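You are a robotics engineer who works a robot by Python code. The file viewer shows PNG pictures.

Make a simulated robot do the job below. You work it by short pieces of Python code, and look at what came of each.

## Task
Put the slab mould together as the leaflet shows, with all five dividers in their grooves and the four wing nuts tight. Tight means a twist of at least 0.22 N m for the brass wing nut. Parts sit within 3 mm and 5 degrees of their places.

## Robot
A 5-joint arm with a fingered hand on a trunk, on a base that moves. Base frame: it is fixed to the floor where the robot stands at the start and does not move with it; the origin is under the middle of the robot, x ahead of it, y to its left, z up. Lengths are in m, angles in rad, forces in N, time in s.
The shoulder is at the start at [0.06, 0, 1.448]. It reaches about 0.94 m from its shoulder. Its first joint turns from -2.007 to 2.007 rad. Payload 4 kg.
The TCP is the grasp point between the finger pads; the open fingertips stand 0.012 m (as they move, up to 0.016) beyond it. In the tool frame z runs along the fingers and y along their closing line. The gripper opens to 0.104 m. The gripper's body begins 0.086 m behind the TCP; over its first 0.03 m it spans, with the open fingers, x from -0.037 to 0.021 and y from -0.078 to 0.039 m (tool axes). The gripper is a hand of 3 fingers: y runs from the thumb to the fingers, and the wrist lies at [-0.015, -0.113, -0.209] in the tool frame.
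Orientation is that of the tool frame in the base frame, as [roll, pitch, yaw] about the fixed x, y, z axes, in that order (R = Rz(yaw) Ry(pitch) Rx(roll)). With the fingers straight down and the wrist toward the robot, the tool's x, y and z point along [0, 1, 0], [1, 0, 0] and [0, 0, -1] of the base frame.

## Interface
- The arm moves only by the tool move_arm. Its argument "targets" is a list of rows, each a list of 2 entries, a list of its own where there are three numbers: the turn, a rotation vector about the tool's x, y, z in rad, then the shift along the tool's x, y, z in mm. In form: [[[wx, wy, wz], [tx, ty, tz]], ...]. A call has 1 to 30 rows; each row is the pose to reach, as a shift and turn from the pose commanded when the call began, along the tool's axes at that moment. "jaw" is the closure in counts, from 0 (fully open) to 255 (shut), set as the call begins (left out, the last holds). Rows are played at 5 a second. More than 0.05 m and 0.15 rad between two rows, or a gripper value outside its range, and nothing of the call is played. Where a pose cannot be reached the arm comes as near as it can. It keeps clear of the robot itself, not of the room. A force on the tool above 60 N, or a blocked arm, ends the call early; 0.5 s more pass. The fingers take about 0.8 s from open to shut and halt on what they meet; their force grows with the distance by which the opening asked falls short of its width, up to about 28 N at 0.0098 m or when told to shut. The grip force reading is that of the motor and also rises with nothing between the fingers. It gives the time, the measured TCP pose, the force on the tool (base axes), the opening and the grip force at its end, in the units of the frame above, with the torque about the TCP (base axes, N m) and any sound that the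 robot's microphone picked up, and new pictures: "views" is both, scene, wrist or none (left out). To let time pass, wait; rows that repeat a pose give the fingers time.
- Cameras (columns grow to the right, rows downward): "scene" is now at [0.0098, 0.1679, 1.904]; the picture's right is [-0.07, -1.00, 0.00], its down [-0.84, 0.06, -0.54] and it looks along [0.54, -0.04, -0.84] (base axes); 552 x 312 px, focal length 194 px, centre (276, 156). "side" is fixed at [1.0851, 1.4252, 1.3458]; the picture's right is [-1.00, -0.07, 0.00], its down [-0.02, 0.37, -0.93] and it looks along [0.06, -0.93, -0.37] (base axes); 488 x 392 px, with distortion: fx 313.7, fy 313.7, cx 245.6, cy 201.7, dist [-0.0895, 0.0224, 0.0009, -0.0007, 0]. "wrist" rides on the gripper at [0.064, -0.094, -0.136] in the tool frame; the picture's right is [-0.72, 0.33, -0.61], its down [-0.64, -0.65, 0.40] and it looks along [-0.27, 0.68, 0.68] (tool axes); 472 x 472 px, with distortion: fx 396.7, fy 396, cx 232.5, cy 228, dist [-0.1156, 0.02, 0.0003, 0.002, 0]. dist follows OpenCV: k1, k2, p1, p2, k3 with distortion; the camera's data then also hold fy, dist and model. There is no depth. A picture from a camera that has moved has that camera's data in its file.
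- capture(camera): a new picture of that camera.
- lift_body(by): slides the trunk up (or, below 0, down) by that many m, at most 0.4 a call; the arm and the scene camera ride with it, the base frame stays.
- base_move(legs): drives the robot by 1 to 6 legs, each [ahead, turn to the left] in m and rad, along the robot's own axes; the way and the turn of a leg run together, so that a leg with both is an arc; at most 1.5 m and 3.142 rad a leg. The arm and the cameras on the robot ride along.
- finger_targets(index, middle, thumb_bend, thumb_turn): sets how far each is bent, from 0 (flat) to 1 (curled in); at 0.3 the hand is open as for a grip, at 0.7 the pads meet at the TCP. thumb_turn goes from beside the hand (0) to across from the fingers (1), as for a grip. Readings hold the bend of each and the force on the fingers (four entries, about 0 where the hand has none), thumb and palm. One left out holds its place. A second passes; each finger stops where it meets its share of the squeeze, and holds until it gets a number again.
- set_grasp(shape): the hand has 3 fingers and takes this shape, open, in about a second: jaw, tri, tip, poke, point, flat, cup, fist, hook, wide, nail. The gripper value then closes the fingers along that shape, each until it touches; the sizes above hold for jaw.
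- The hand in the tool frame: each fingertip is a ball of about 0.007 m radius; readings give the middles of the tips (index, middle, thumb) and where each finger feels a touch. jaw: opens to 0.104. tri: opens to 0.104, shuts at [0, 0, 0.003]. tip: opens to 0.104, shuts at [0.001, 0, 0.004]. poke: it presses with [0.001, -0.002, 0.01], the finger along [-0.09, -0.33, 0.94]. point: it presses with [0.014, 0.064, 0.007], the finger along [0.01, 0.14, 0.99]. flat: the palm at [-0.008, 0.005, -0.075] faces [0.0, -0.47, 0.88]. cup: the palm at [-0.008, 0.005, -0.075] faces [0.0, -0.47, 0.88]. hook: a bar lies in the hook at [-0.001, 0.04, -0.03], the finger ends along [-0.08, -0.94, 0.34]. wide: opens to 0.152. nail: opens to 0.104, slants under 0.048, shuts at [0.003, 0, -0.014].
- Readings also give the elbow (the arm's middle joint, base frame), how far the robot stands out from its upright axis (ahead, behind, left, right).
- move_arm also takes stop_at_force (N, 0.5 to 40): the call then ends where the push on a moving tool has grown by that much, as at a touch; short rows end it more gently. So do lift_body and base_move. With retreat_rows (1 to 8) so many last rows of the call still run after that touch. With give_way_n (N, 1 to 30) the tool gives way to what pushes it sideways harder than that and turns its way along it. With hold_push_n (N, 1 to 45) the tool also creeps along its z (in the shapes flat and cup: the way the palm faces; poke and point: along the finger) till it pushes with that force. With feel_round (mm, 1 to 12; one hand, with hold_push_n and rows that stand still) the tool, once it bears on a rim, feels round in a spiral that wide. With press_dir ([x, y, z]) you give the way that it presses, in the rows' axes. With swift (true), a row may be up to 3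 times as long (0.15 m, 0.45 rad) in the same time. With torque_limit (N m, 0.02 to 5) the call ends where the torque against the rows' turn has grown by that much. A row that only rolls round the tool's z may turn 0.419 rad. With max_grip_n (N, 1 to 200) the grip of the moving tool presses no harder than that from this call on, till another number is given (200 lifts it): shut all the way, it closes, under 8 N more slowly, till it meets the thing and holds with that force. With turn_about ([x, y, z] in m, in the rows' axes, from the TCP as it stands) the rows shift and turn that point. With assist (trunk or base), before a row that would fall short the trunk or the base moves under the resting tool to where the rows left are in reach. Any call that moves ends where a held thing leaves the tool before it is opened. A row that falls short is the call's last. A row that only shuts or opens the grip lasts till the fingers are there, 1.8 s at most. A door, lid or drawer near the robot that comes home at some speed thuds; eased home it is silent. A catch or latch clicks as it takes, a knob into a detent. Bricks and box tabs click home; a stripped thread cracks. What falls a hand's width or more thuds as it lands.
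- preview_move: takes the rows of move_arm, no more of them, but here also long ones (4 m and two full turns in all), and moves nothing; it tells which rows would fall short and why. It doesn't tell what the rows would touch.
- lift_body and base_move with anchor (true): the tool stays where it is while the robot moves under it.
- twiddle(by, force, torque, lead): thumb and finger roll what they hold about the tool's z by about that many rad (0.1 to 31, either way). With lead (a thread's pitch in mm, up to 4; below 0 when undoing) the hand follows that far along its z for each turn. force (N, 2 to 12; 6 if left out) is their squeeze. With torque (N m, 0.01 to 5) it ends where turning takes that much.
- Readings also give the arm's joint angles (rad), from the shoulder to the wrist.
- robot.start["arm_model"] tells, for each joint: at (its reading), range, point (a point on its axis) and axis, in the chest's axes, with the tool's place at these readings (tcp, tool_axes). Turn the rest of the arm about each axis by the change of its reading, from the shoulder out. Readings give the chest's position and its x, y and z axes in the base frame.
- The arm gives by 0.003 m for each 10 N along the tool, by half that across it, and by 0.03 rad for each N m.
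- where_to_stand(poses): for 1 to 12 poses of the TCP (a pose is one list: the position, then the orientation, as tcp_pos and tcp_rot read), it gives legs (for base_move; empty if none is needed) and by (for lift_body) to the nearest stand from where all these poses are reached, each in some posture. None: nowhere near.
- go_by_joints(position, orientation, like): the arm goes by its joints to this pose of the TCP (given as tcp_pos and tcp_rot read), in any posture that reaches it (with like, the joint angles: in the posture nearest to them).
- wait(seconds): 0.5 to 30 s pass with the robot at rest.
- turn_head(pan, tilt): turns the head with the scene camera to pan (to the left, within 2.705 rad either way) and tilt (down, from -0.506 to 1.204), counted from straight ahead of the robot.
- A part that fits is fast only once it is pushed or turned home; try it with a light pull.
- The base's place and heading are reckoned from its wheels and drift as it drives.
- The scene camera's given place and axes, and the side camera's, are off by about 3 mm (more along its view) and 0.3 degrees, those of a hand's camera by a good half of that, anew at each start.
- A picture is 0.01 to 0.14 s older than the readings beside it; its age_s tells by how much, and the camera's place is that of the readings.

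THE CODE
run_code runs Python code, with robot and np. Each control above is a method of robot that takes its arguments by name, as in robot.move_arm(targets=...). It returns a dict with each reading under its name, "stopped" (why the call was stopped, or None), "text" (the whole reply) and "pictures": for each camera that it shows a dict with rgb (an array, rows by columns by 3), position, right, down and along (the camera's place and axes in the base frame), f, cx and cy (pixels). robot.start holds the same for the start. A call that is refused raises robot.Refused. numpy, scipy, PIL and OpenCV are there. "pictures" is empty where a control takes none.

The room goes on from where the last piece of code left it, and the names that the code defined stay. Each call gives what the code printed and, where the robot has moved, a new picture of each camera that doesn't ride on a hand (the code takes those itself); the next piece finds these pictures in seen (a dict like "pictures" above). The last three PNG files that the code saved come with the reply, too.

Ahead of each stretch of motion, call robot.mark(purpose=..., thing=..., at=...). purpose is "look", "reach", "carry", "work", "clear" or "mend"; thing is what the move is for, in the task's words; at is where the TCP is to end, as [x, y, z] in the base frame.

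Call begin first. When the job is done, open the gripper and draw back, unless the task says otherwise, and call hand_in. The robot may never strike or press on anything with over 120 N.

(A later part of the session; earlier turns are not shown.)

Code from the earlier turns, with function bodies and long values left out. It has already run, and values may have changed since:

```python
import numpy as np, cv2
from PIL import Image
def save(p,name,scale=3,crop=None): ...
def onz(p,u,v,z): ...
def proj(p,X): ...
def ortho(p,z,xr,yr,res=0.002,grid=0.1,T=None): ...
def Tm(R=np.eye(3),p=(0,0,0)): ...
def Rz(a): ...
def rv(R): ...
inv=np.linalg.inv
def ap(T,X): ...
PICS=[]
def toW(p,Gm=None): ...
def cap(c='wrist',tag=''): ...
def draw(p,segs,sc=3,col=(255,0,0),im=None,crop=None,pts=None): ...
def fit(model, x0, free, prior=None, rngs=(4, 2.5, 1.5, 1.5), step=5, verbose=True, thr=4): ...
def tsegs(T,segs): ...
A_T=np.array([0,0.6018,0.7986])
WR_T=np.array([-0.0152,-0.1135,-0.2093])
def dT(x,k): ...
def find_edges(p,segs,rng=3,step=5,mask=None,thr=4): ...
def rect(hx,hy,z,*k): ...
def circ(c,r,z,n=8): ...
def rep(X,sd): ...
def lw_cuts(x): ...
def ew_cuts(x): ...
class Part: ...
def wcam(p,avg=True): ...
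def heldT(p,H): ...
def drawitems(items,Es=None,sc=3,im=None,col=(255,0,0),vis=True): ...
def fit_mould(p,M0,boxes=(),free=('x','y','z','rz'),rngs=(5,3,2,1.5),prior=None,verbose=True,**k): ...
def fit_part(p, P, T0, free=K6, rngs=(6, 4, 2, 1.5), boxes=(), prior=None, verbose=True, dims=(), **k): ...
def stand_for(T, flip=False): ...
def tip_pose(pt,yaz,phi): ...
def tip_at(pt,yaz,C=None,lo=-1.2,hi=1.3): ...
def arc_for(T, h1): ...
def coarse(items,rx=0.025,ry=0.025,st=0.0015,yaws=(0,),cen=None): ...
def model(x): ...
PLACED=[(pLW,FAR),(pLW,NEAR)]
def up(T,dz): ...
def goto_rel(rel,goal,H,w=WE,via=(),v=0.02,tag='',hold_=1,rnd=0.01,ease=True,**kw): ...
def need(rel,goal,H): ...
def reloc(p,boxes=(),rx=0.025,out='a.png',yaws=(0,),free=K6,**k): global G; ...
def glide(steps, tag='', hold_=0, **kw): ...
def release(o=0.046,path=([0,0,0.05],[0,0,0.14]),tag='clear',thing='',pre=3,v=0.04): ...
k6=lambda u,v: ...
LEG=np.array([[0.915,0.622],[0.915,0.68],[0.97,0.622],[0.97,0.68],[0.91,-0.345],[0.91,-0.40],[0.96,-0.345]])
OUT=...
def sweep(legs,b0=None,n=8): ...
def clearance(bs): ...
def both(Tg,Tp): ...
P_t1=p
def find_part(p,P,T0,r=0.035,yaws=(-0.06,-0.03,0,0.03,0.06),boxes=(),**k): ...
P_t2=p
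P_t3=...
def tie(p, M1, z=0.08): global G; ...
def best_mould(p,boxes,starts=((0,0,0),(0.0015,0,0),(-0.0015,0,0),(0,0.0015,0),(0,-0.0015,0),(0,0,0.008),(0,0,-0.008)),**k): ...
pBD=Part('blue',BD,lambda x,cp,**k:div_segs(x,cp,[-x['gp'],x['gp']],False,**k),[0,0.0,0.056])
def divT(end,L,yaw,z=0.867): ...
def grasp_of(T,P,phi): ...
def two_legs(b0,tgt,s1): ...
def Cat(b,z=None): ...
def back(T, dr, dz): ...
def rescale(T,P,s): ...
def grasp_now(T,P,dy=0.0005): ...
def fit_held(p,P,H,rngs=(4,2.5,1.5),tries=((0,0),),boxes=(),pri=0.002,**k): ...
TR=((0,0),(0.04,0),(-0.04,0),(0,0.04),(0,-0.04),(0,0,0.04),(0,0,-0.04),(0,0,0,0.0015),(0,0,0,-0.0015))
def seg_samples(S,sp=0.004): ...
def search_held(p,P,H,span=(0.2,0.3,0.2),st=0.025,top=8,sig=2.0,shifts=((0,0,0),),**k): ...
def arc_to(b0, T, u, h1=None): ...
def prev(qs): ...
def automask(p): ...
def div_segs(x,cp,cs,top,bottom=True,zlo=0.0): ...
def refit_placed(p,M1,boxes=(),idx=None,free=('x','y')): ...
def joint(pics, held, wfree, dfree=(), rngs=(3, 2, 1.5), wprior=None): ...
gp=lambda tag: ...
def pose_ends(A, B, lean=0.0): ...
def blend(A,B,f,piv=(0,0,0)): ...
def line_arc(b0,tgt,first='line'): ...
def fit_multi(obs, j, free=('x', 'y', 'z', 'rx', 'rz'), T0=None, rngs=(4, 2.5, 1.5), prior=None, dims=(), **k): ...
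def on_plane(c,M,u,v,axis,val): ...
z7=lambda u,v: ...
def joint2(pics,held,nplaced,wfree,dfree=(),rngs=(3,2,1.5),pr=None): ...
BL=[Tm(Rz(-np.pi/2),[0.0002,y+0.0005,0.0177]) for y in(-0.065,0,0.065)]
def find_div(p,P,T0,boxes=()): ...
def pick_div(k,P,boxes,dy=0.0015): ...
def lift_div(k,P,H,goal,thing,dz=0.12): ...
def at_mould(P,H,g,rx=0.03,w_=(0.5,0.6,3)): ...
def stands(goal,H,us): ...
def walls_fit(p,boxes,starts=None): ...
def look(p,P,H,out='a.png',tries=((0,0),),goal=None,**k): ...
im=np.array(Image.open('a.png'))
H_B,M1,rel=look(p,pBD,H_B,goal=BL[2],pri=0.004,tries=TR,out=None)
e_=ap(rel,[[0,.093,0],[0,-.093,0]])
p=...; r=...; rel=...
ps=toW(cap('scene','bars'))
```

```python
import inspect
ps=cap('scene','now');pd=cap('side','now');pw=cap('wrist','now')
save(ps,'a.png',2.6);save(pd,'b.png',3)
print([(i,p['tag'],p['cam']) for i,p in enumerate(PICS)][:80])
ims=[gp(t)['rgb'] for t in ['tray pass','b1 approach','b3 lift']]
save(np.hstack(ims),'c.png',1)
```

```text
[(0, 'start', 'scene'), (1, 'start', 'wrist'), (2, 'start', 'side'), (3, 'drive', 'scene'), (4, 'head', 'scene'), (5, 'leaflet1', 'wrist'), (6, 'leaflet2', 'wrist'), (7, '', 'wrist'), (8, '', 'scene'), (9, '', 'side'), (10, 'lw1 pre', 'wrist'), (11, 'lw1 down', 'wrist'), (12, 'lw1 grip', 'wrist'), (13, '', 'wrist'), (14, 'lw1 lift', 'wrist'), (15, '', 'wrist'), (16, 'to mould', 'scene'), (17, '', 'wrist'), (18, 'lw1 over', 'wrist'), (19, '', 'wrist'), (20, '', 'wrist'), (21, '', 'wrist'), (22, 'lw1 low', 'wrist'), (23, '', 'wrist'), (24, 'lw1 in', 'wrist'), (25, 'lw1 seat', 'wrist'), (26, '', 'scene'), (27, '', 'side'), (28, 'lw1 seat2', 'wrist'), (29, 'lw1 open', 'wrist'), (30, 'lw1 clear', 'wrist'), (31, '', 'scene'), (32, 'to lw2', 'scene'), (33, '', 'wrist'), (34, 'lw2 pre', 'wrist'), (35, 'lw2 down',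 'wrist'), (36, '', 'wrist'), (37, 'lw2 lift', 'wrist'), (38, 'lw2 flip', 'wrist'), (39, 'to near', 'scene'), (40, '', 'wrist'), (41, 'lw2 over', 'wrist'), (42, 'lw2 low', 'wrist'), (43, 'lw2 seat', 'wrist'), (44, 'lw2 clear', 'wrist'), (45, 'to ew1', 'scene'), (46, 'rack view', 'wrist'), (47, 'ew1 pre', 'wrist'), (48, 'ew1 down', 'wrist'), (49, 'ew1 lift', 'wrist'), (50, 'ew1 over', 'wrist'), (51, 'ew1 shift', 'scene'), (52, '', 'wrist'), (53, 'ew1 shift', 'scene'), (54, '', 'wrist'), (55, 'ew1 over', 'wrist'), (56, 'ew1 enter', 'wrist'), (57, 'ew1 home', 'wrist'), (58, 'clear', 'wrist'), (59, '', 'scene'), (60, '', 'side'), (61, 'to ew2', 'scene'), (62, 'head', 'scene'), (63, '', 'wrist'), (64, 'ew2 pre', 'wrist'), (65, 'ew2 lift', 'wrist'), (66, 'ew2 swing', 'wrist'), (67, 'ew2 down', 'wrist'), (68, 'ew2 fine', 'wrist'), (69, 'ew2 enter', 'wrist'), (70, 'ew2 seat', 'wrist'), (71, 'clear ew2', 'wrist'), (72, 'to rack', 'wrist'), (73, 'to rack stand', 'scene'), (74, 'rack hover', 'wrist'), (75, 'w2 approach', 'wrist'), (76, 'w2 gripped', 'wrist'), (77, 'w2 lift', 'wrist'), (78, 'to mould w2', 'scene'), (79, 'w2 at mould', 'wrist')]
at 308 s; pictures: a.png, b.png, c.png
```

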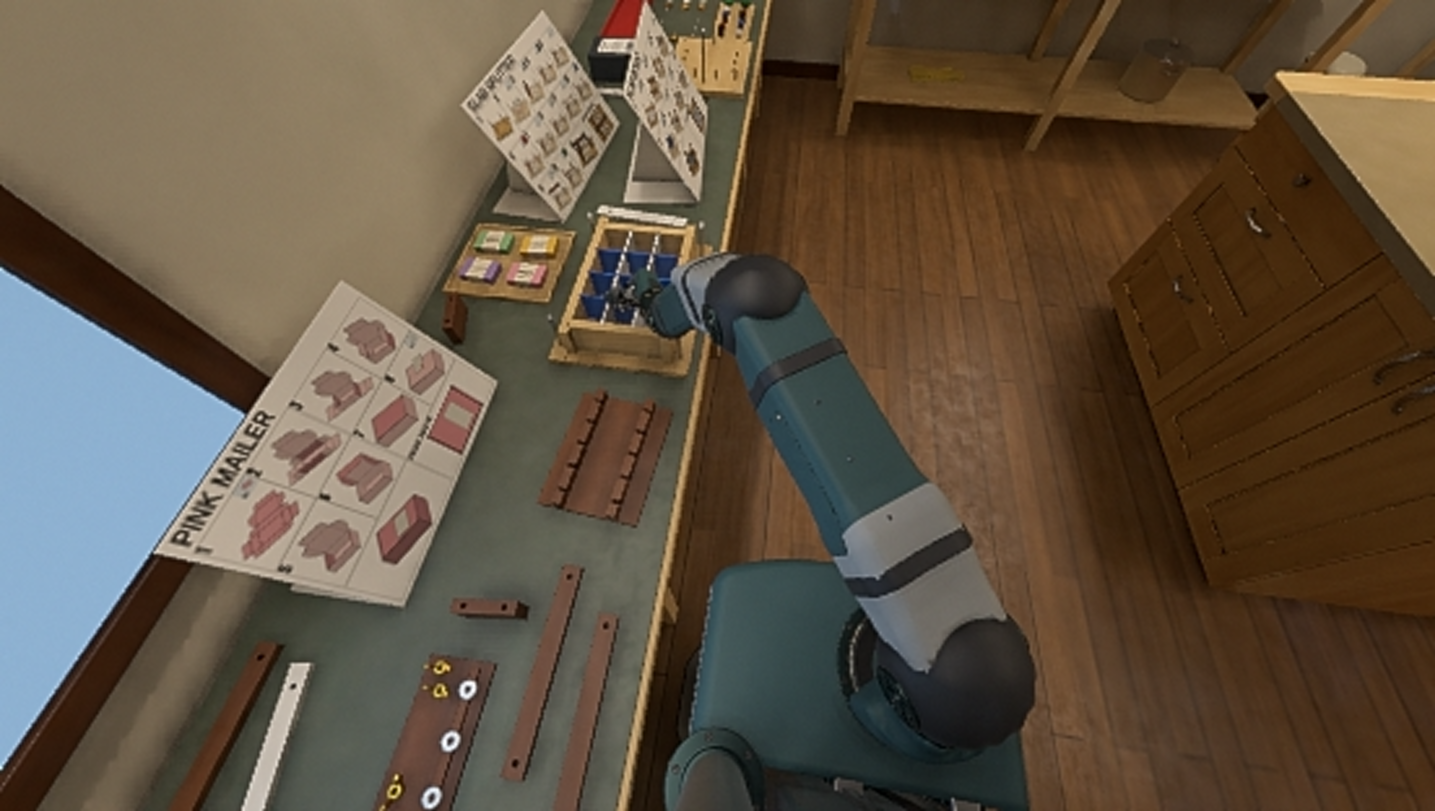

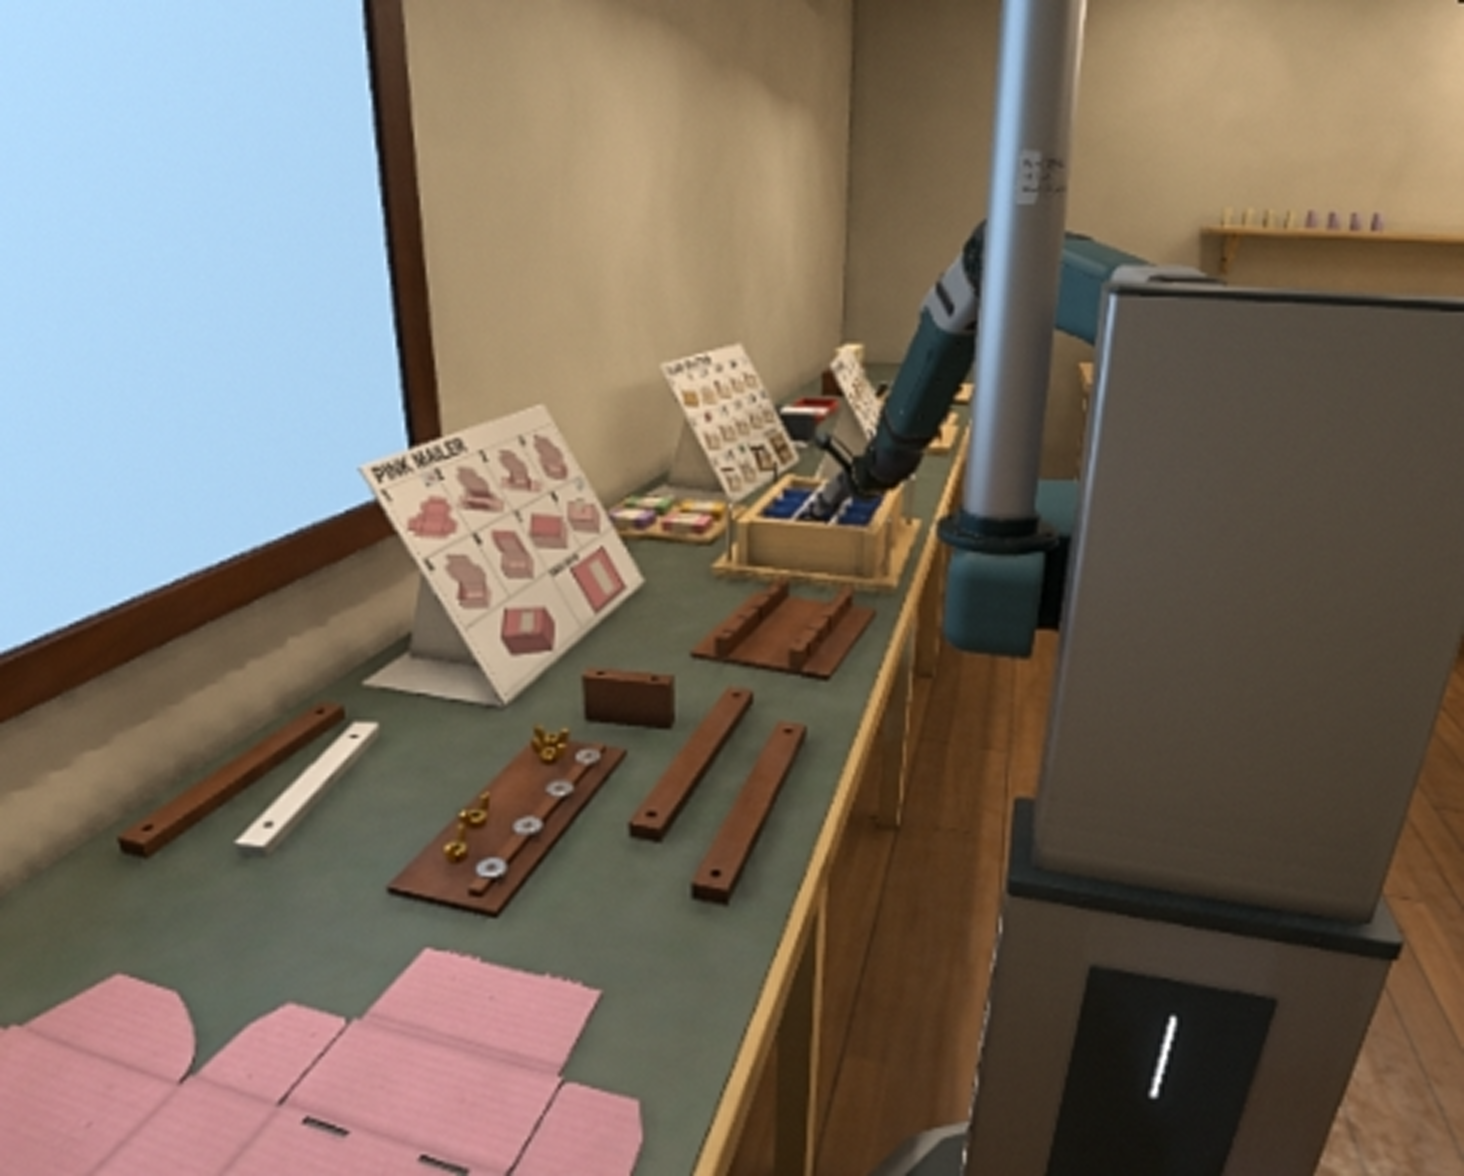

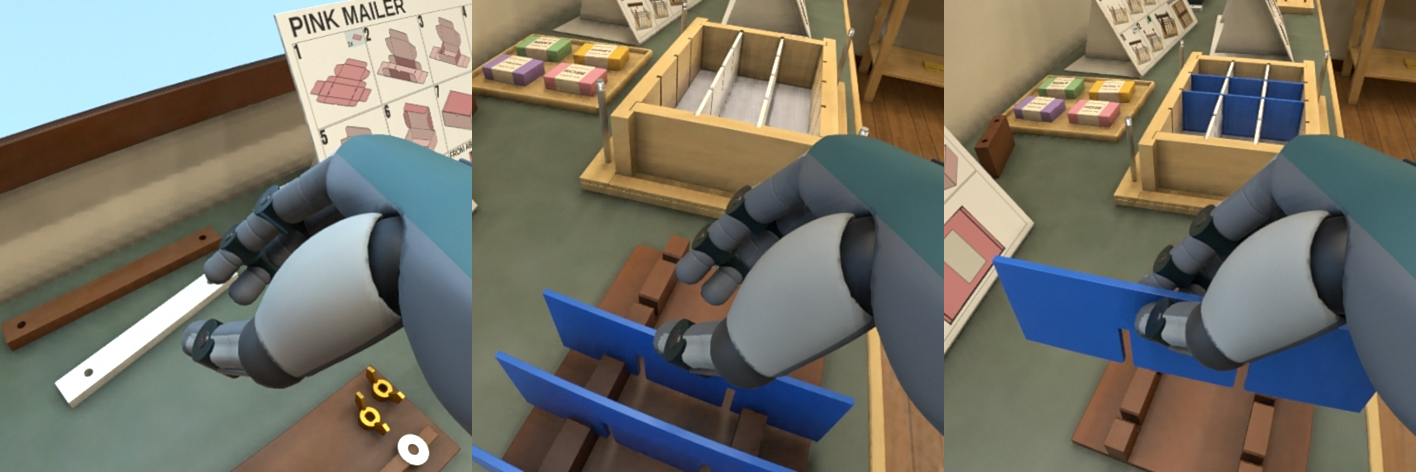

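```python
save(PICS[5],'a.png',3);save(PICS[6],'b.png',3)
save(gp('tray pass'),'c.png',8,crop=(320,340,472,472))
```

```text
at 308 s; pictures: a.png, b.png, c.png
```

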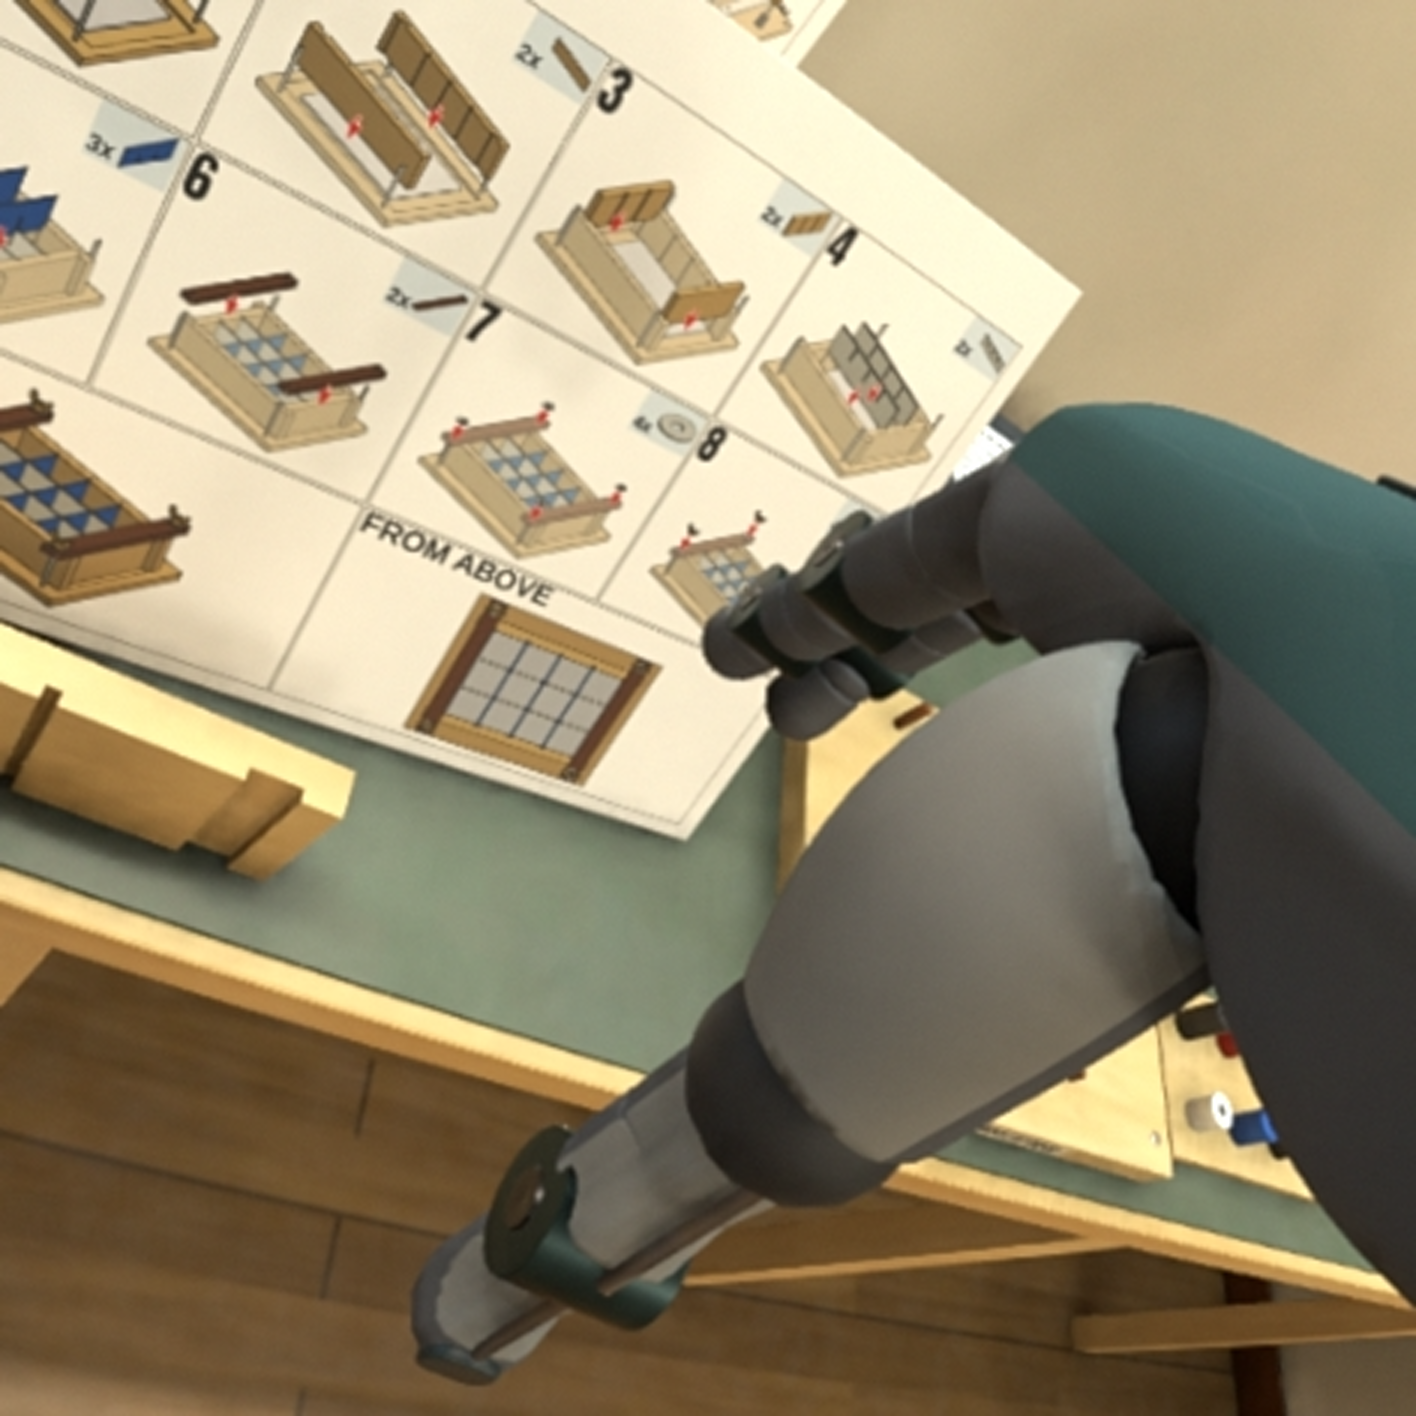

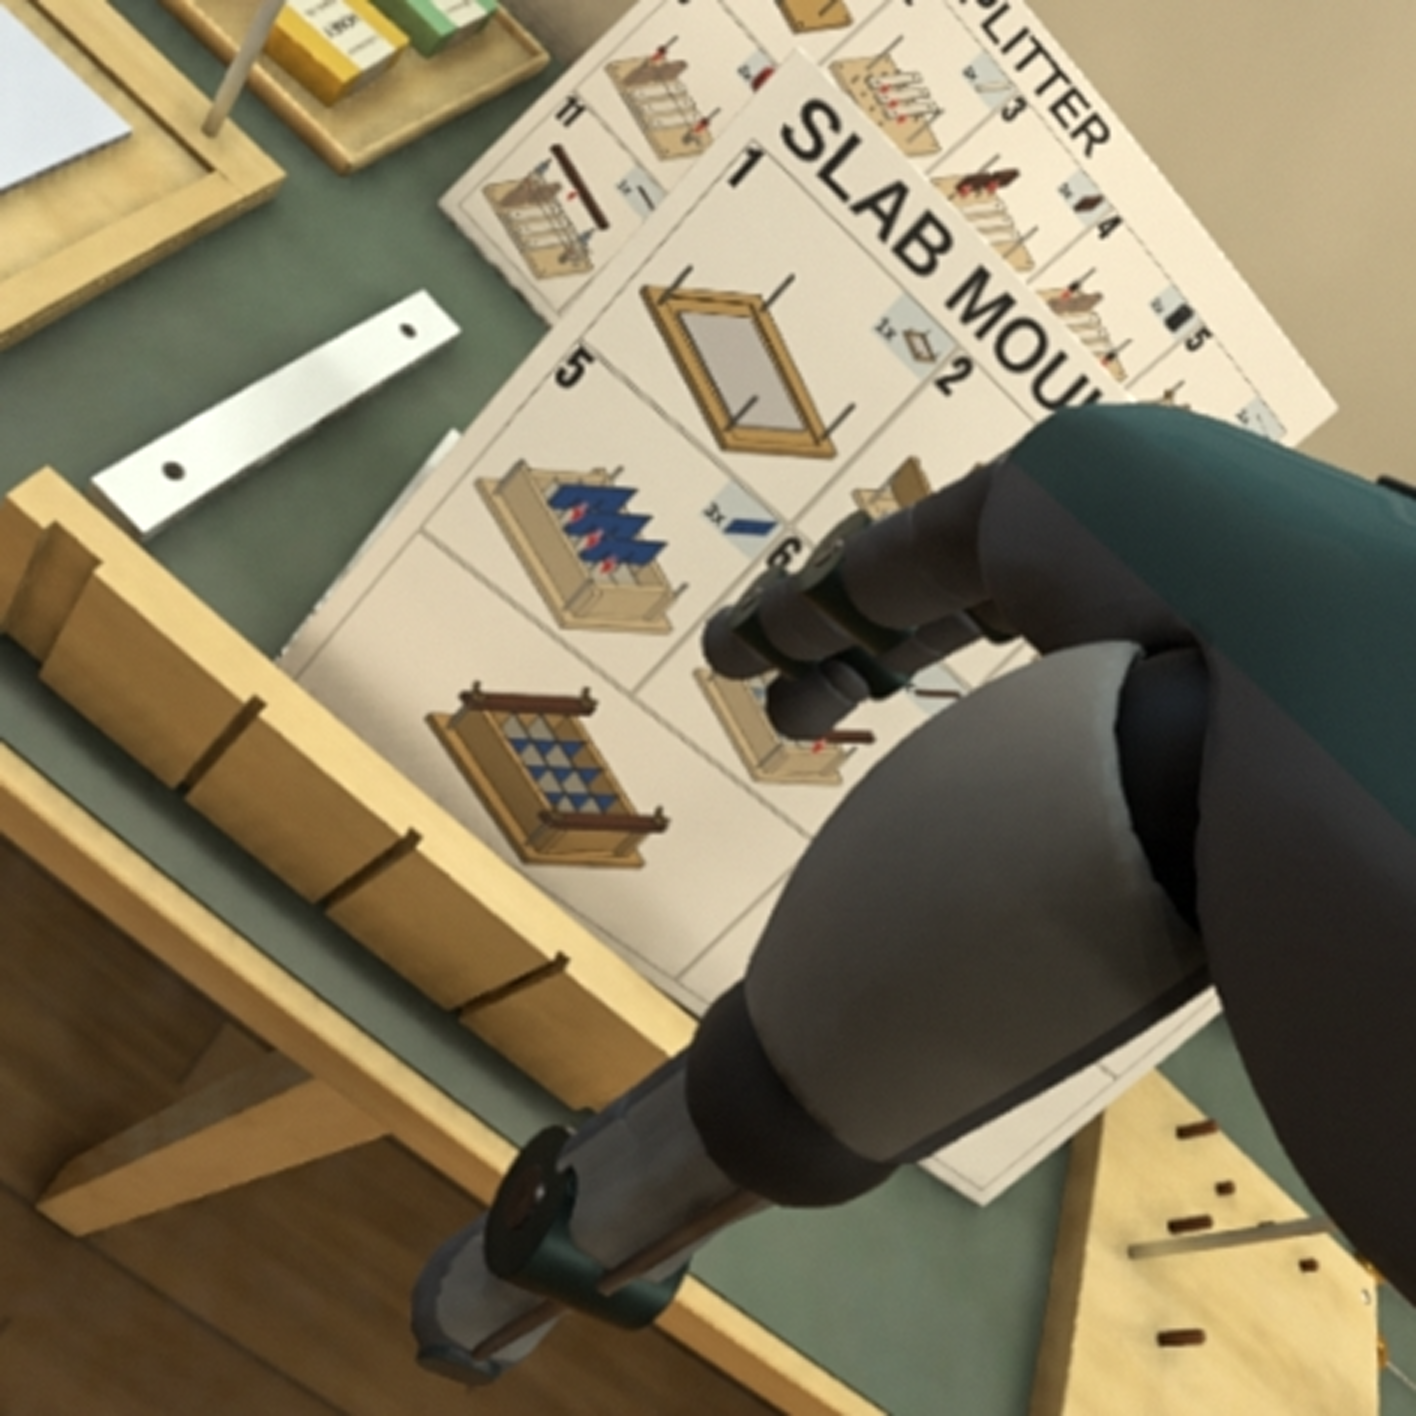

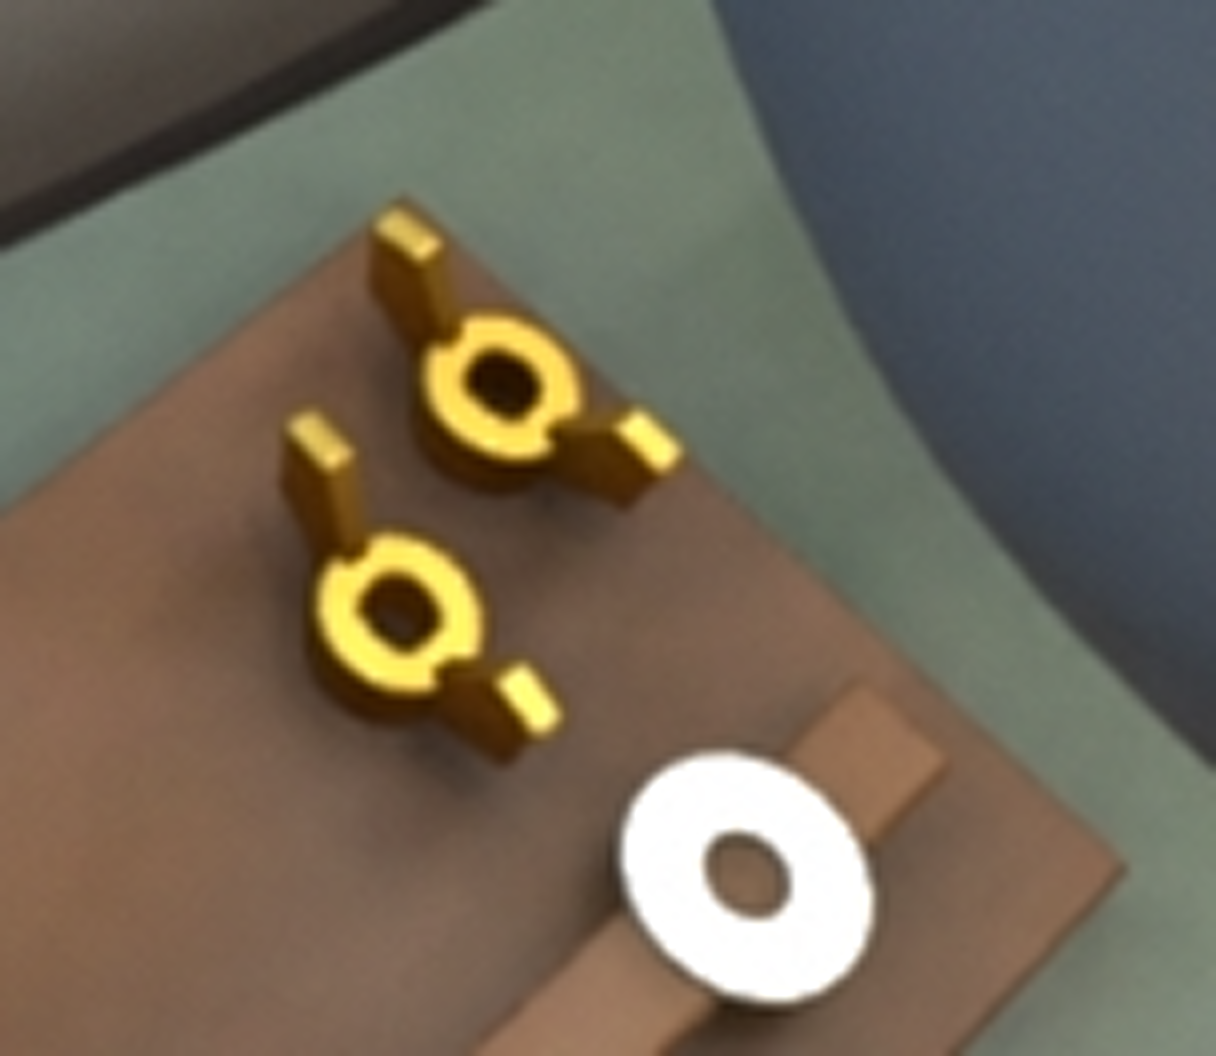

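```python
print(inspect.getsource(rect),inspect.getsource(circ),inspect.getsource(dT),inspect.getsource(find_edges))
def bar_segs(d,cp,bottom=True,zlo=0.,holes=True,**k):
    a,b,h=d['t']/2,d['L']/2,d['h'];S=[]
    C4=[(-a,-b),(a,-b),(a,b),(-a,b)];vis=[cp[1]<-b,cp[0]>a,cp[1]>b,cp[0]<-a]
    for i in range(4):
        P_,Q_=C4[i],C4[(i+1)%4];S.append((np.r_[P_,h],np.r_[Q_,h]))
        if vis[i] and bottom: S.append((np.r_[P_,0],np.r_[Q_,0]))
        if vis[i] or vis[i-1]: S.append((np.r_[P_,0],np.r_[P_,h]))
    if holes:
        for s in(-1,1):
            t=np.linspace(0,2*np.pi,9);r_=d['r']/np.cos(np.pi/8)*0.975;X=np.stack([r_*np.cos(t),s*d['sp']/2+r_*np.sin(t),np.full(9,h)],1);S+=[(X[i],X[i+1]) for i in range(8)]
    return S
BAR=Part('bar',dict(t=0.03,L=0.28,h=0.013,sp=0.246,r=0.0048),bar_segs,(0,0,0.007))
sd=toW(pd)
B1=Tm(Rz(-0.025),(0.977,0.90,0.860));B2=Tm(Rz(-0.04),(1.05,0.838,0.860))
im=None
for T in(B1,B2): im=draw(sd,tsegs(T,BAR.segs(ap(inv(T),sd['position']))),10,im=im)
Image.fromarray(im[2200:3100,2000:2800]).save('a.png')
save(pd,'b.png',12,crop=(200,220,280,310))
# which wrist pictures show the bars
for i,p in enumerate(PICS):
    if p['cam']!='wrist': continue
    c=toW(p);o=[]
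    for T in(B1,B2):
        X=ap(T,[[0,-0.14,0],[0,0.14,0]]);dd=X-c['position'];uv=proj(c,X);ok=(dd@c['along']>0.7*np.linalg.norm(dd,axis=1))&(uv>0).all(1)&(uv<472).all(1)
        if ok.any(): o.append(np.round(uv[ok]).tolist())
    if o: print(i,p['tag'],o)
```

```text
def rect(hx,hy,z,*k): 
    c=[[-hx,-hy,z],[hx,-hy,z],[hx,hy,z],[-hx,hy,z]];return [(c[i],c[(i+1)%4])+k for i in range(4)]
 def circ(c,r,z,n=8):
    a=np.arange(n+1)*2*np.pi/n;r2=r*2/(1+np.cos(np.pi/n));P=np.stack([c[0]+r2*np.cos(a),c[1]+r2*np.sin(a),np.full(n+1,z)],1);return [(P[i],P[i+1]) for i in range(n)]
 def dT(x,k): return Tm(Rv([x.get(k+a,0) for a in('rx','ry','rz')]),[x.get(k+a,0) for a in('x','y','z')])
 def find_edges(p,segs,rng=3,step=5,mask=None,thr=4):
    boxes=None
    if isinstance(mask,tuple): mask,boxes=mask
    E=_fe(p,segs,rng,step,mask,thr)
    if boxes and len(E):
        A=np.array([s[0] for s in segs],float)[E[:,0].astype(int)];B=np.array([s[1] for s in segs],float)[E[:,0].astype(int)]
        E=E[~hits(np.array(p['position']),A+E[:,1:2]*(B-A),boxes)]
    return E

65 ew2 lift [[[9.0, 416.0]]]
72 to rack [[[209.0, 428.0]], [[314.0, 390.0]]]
at 308 s; pictures: a.png, b.png
```

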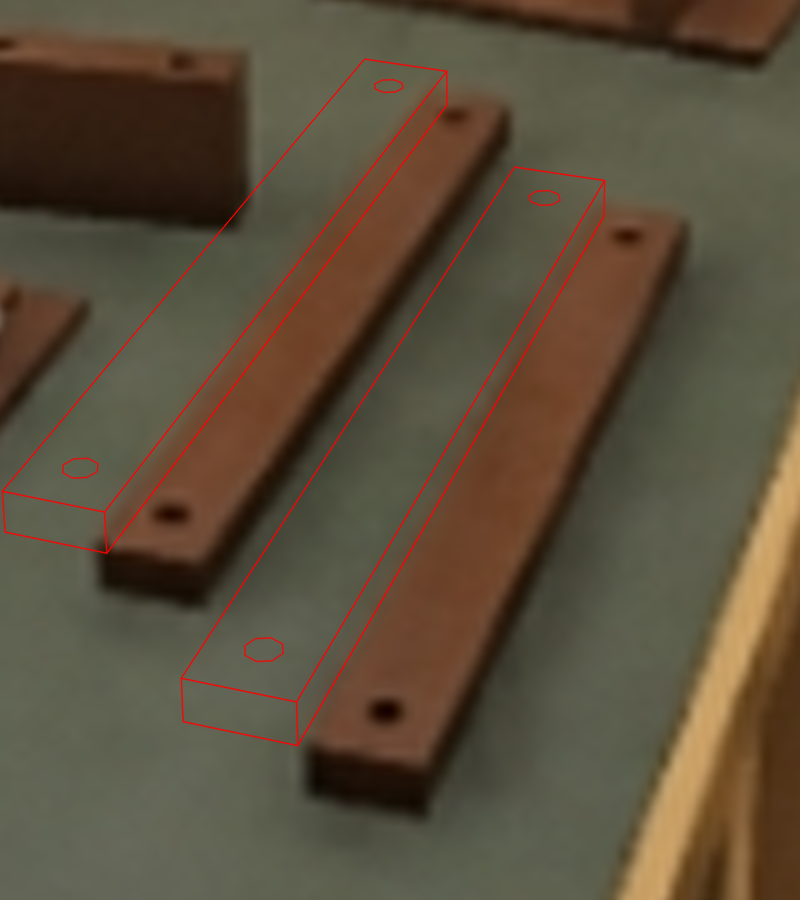

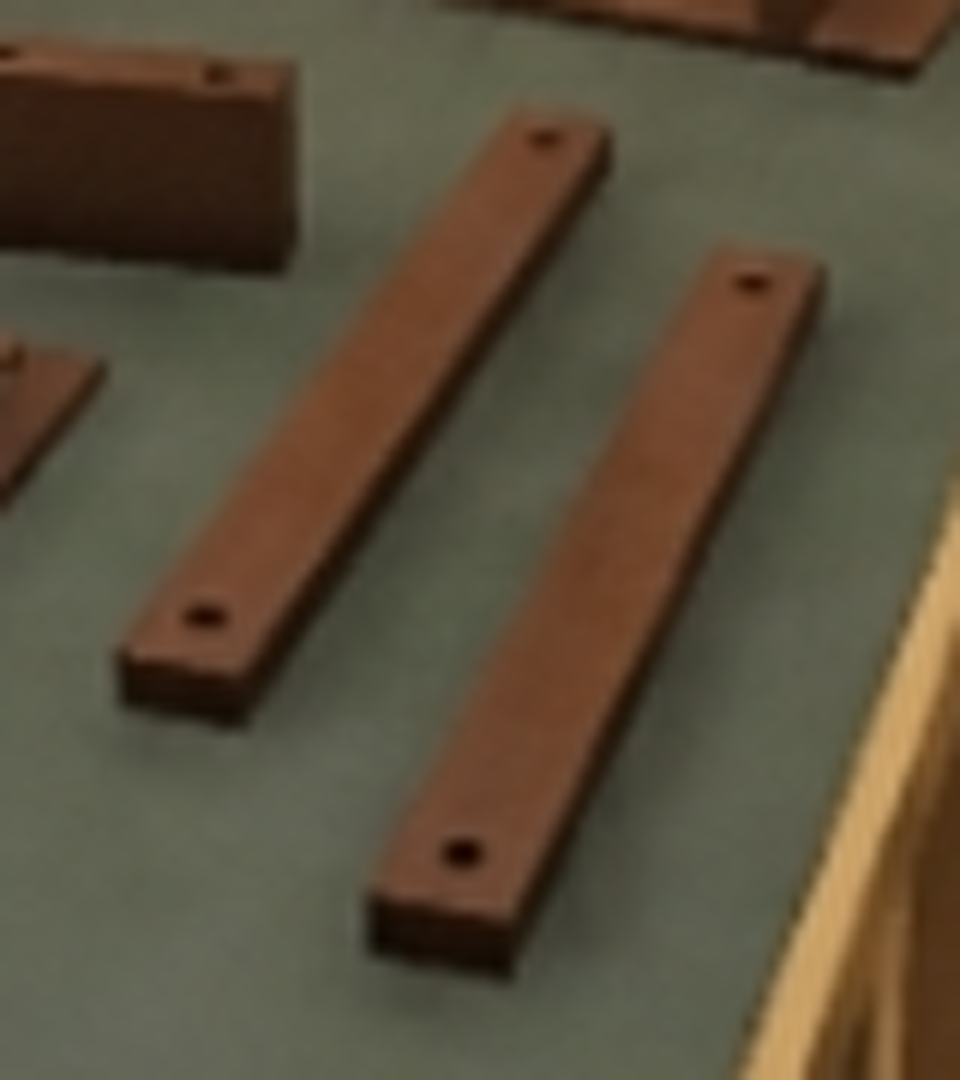

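```python
def hole_pose(c,uv1,uv2,z):
    A,B=onz(c,*uv1,z),onz(c,*uv2,z);d=B-A;print('spacing',np.linalg.norm(d));return Tm(Rz(np.arctan2(d[1],d[0])-np.pi/2),np.r_[(A+B)[:2]/2,0.860])
f12=lambda u,v:(200+(u+.5)/12-.5,220+(v+.5)/12-.5)
S2=hole_pose(sd,f12(545,139),f12(205,616),0.874);S1=hole_pose(sd,f12(751,284),f12(463,853),0.874)
print(S1[:3,3],rv(S1[:3,:3]),S2[:3,3],rv(S2[:3,:3]))
# average several side pictures of the still scene for less grain
avg=np.mean([robot.capture(camera='side')['pictures']['side']['rgb'].astype(float) for _ in range(4)],0);sda=dict(sd,rgb=avg.round().astype(np.uint8))
def mod(x):
    return [(sda,tsegs(T@dT(x,k),BAR.segs(ap(inv(T),sd['position']),x,holes=False)),None) for T,k in((S1,'a'),(S2,'b'))]
x0=dict(BAR.d,**{k+a:0. for k in 'ab' for a in('x','y','rz')})
x,Es=fit(mod,x0,['ax','ay','arz','bx','by','brz','t','L','h'],rngs=(2,1.5,1.2),step=2,thr=2)
Image.fromarray(drawitems(mod(x),Es,sc=10)[2200:3100,2000:2800]).save('a.png')
save(PICS[72],'b.png',3)
```

```text
spacing 0.2432617600276609
spacing 0.24271365110042106
[0.9431 0.9175 0.86  ] [ 0.      0.     -0.0019] [1.0198 0.8539 0.86  ] [ 0.      0.     -0.0253]
n [93, 82] median |res| 0.08 px ax=-0.0009(0.0003) ay=0.0032(0.0016) arz=-0.0016(0.0024) bx=-0.0014(0.0003) by=0.0046(0.0017) brz=0.0018(0.0028) t=0.0299(0.0003) L=0.2748(0.0029) h=0.0157(0.0005)
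at 308 s; pictures: a.png, b.png
```

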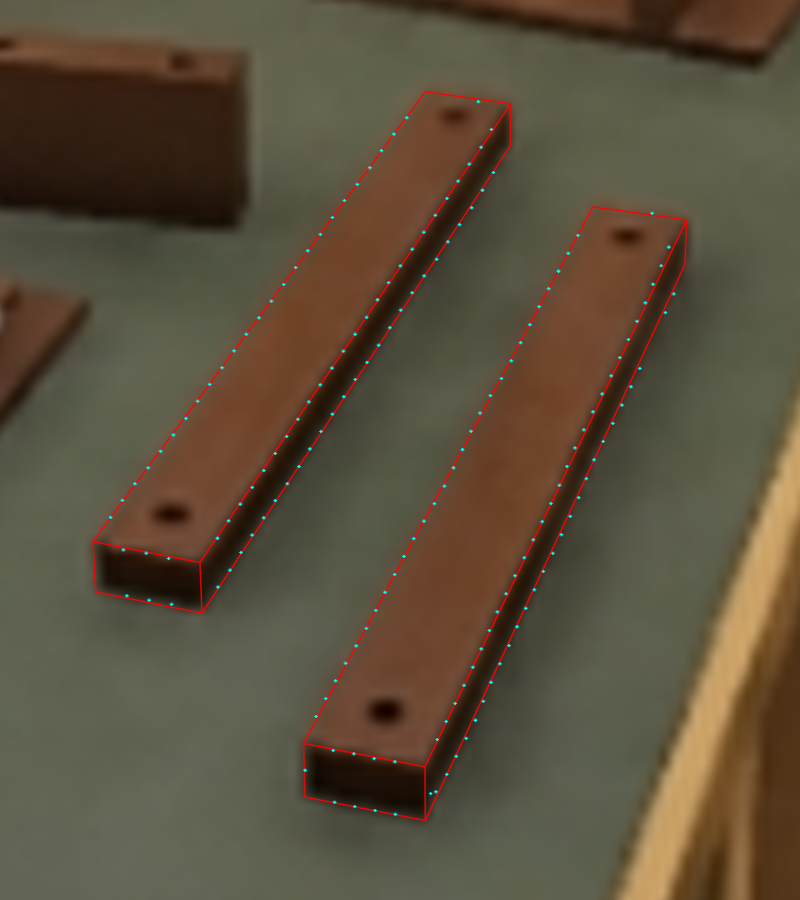

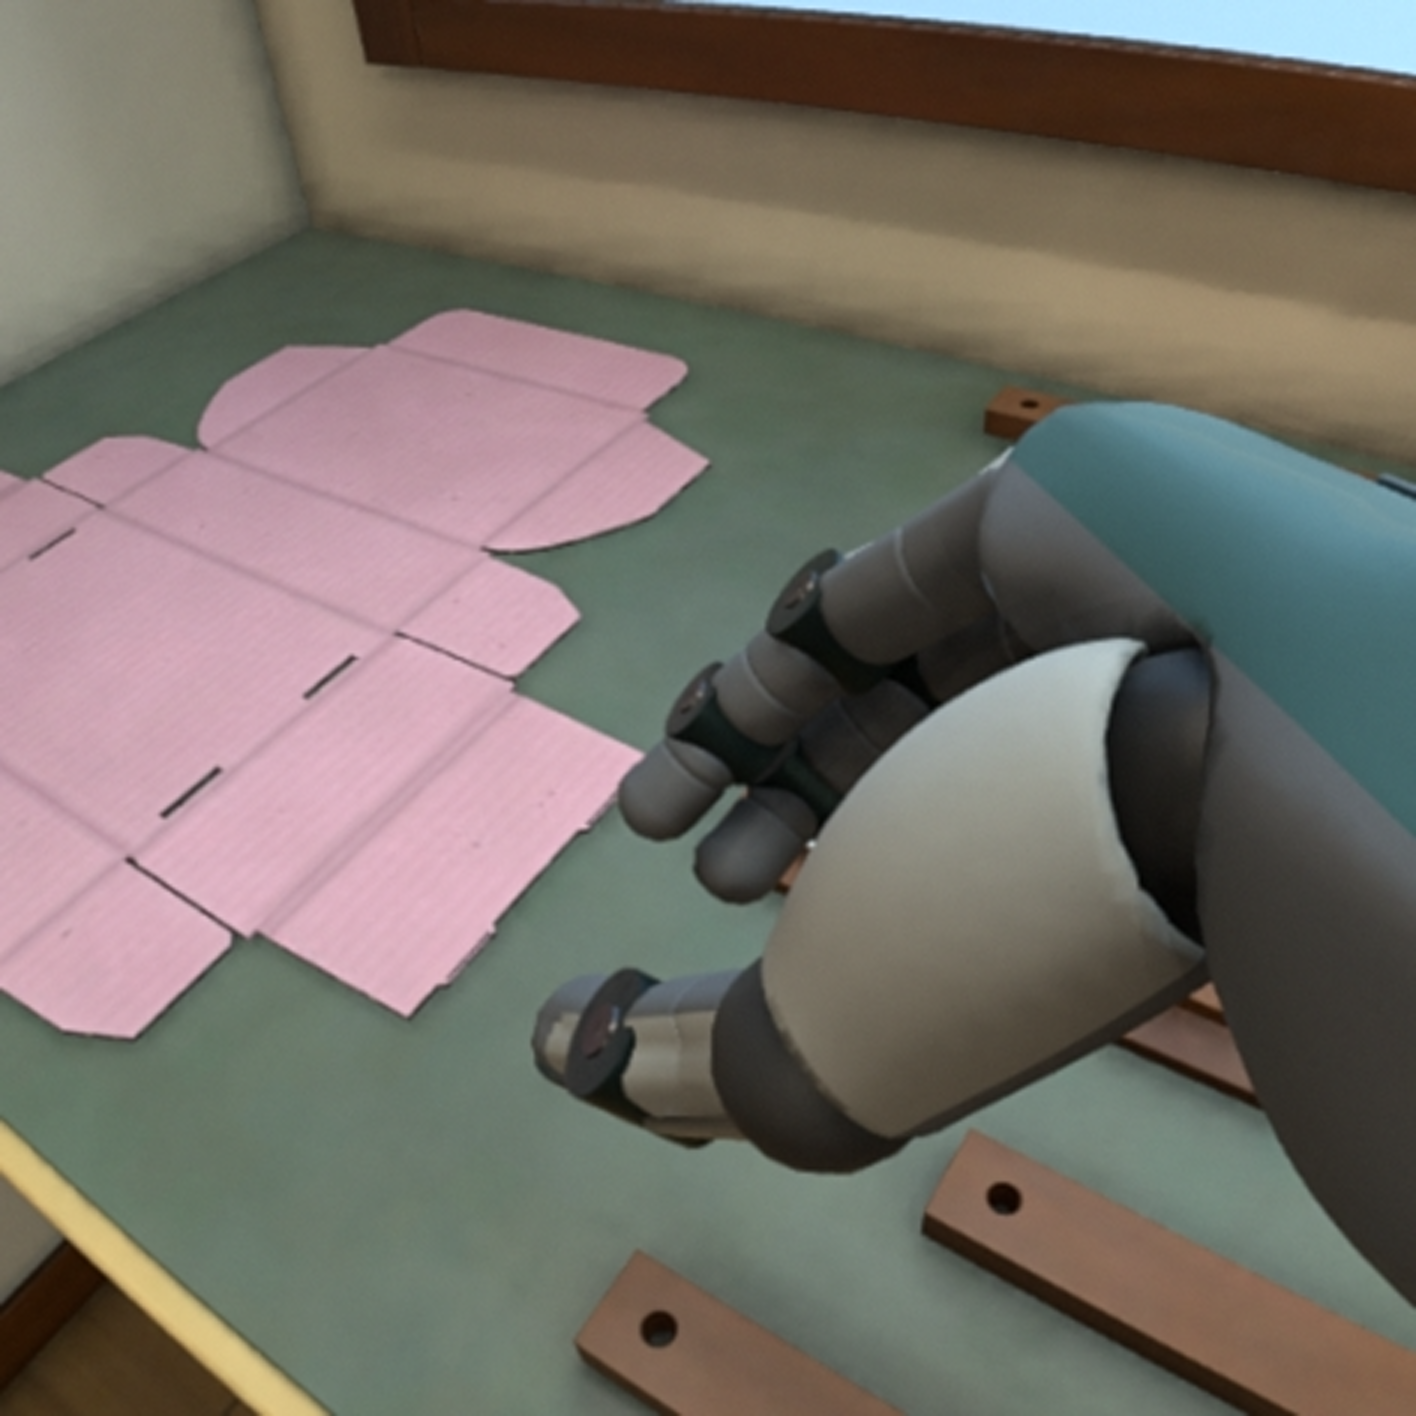

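```python
p=PICS[72];c=wcam(p)
def from_hole(uv,yaw):
    X=onz(c,(uv[0]+.5)/3-.5,(uv[1]+.5)/3-.5,0.875);R=Rz(yaw);return Tm(R,np.r_[X[:2],0.860]-R@[0,0.123,0])
A1=from_hole((658,1329),-0.02);A2=from_hole((1003,1198),-0.04);print(A1[:3,3],A2[:3,3])
mk=automask(p)
def mod(x): return [(c,tsegs(T@dT(x,k),BAR.segs(ap(inv(T),c['position']),x)),mk) for T,k in((A1,'a'),(A2,'b'))]
x0=dict(BAR.d,h=0.015,L=0.276,**{k+a:0. for k in 'ab' for a in('x','y','rz')})
x,Es=fit(mod,x0,['ax','ay','arz','bx','by','brz','t','L','h','r'],rngs=(4,2.5,1.5,1.2),step=2,thr=2)
Image.fromarray(drawitems(mod(x),Es,sc=6)[2200:,1100:2600]).save('a.png')
print((A1@dT(x,'a'))[:3,3],rv((A1@dT(x,'a'))[:3,:3]),(A2@dT(x,'b'))[:3,3],rv((A2@dT(x,'b'))[:3,:3]))
print('A_T',A_T,'WR_T',WR_T,'OUT',OUT.min(0),OUT.max(0),'LEG',LEG)
```

```text
[0.9683 0.8987 0.86  ] [1.0442 0.8344 0.86  ]
n [106, 211] median |res| 0.05 px ax=-0.0003(0.0002) ay=0.0275(0.0005) arz=-0.0043(0.0022) bx=-0.0004(0.0001) by=0.0271(0.0005) brz=-0.0033(0.0011) t=0.0300(0.0001) L=0.2263(0.0010) h=0.0152(0.0002) r=0.0305(0.0005)
[0.9685 0.9262 0.86  ] [ 0.      0.     -0.0243] [1.0449 0.8615 0.86  ] [ 0.      0.     -0.0433]
A_T [0.     0.6018 0.7986] WR_T [-0.0152 -0.1135 -0.2093] OUT [-0.2947 -0.328 ] [0.295 0.328] LEG [[ 0.915  0.622]
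 [ 0.915  0.68 ]
 [ 0.97   0.622]
 [ 0.97   0.68 ]
 [ 0.91  -0.345]
 [ 0.91  -0.4  ]
 [ 0.96  -0.345]]
at 308 s; pictures: a.png
```

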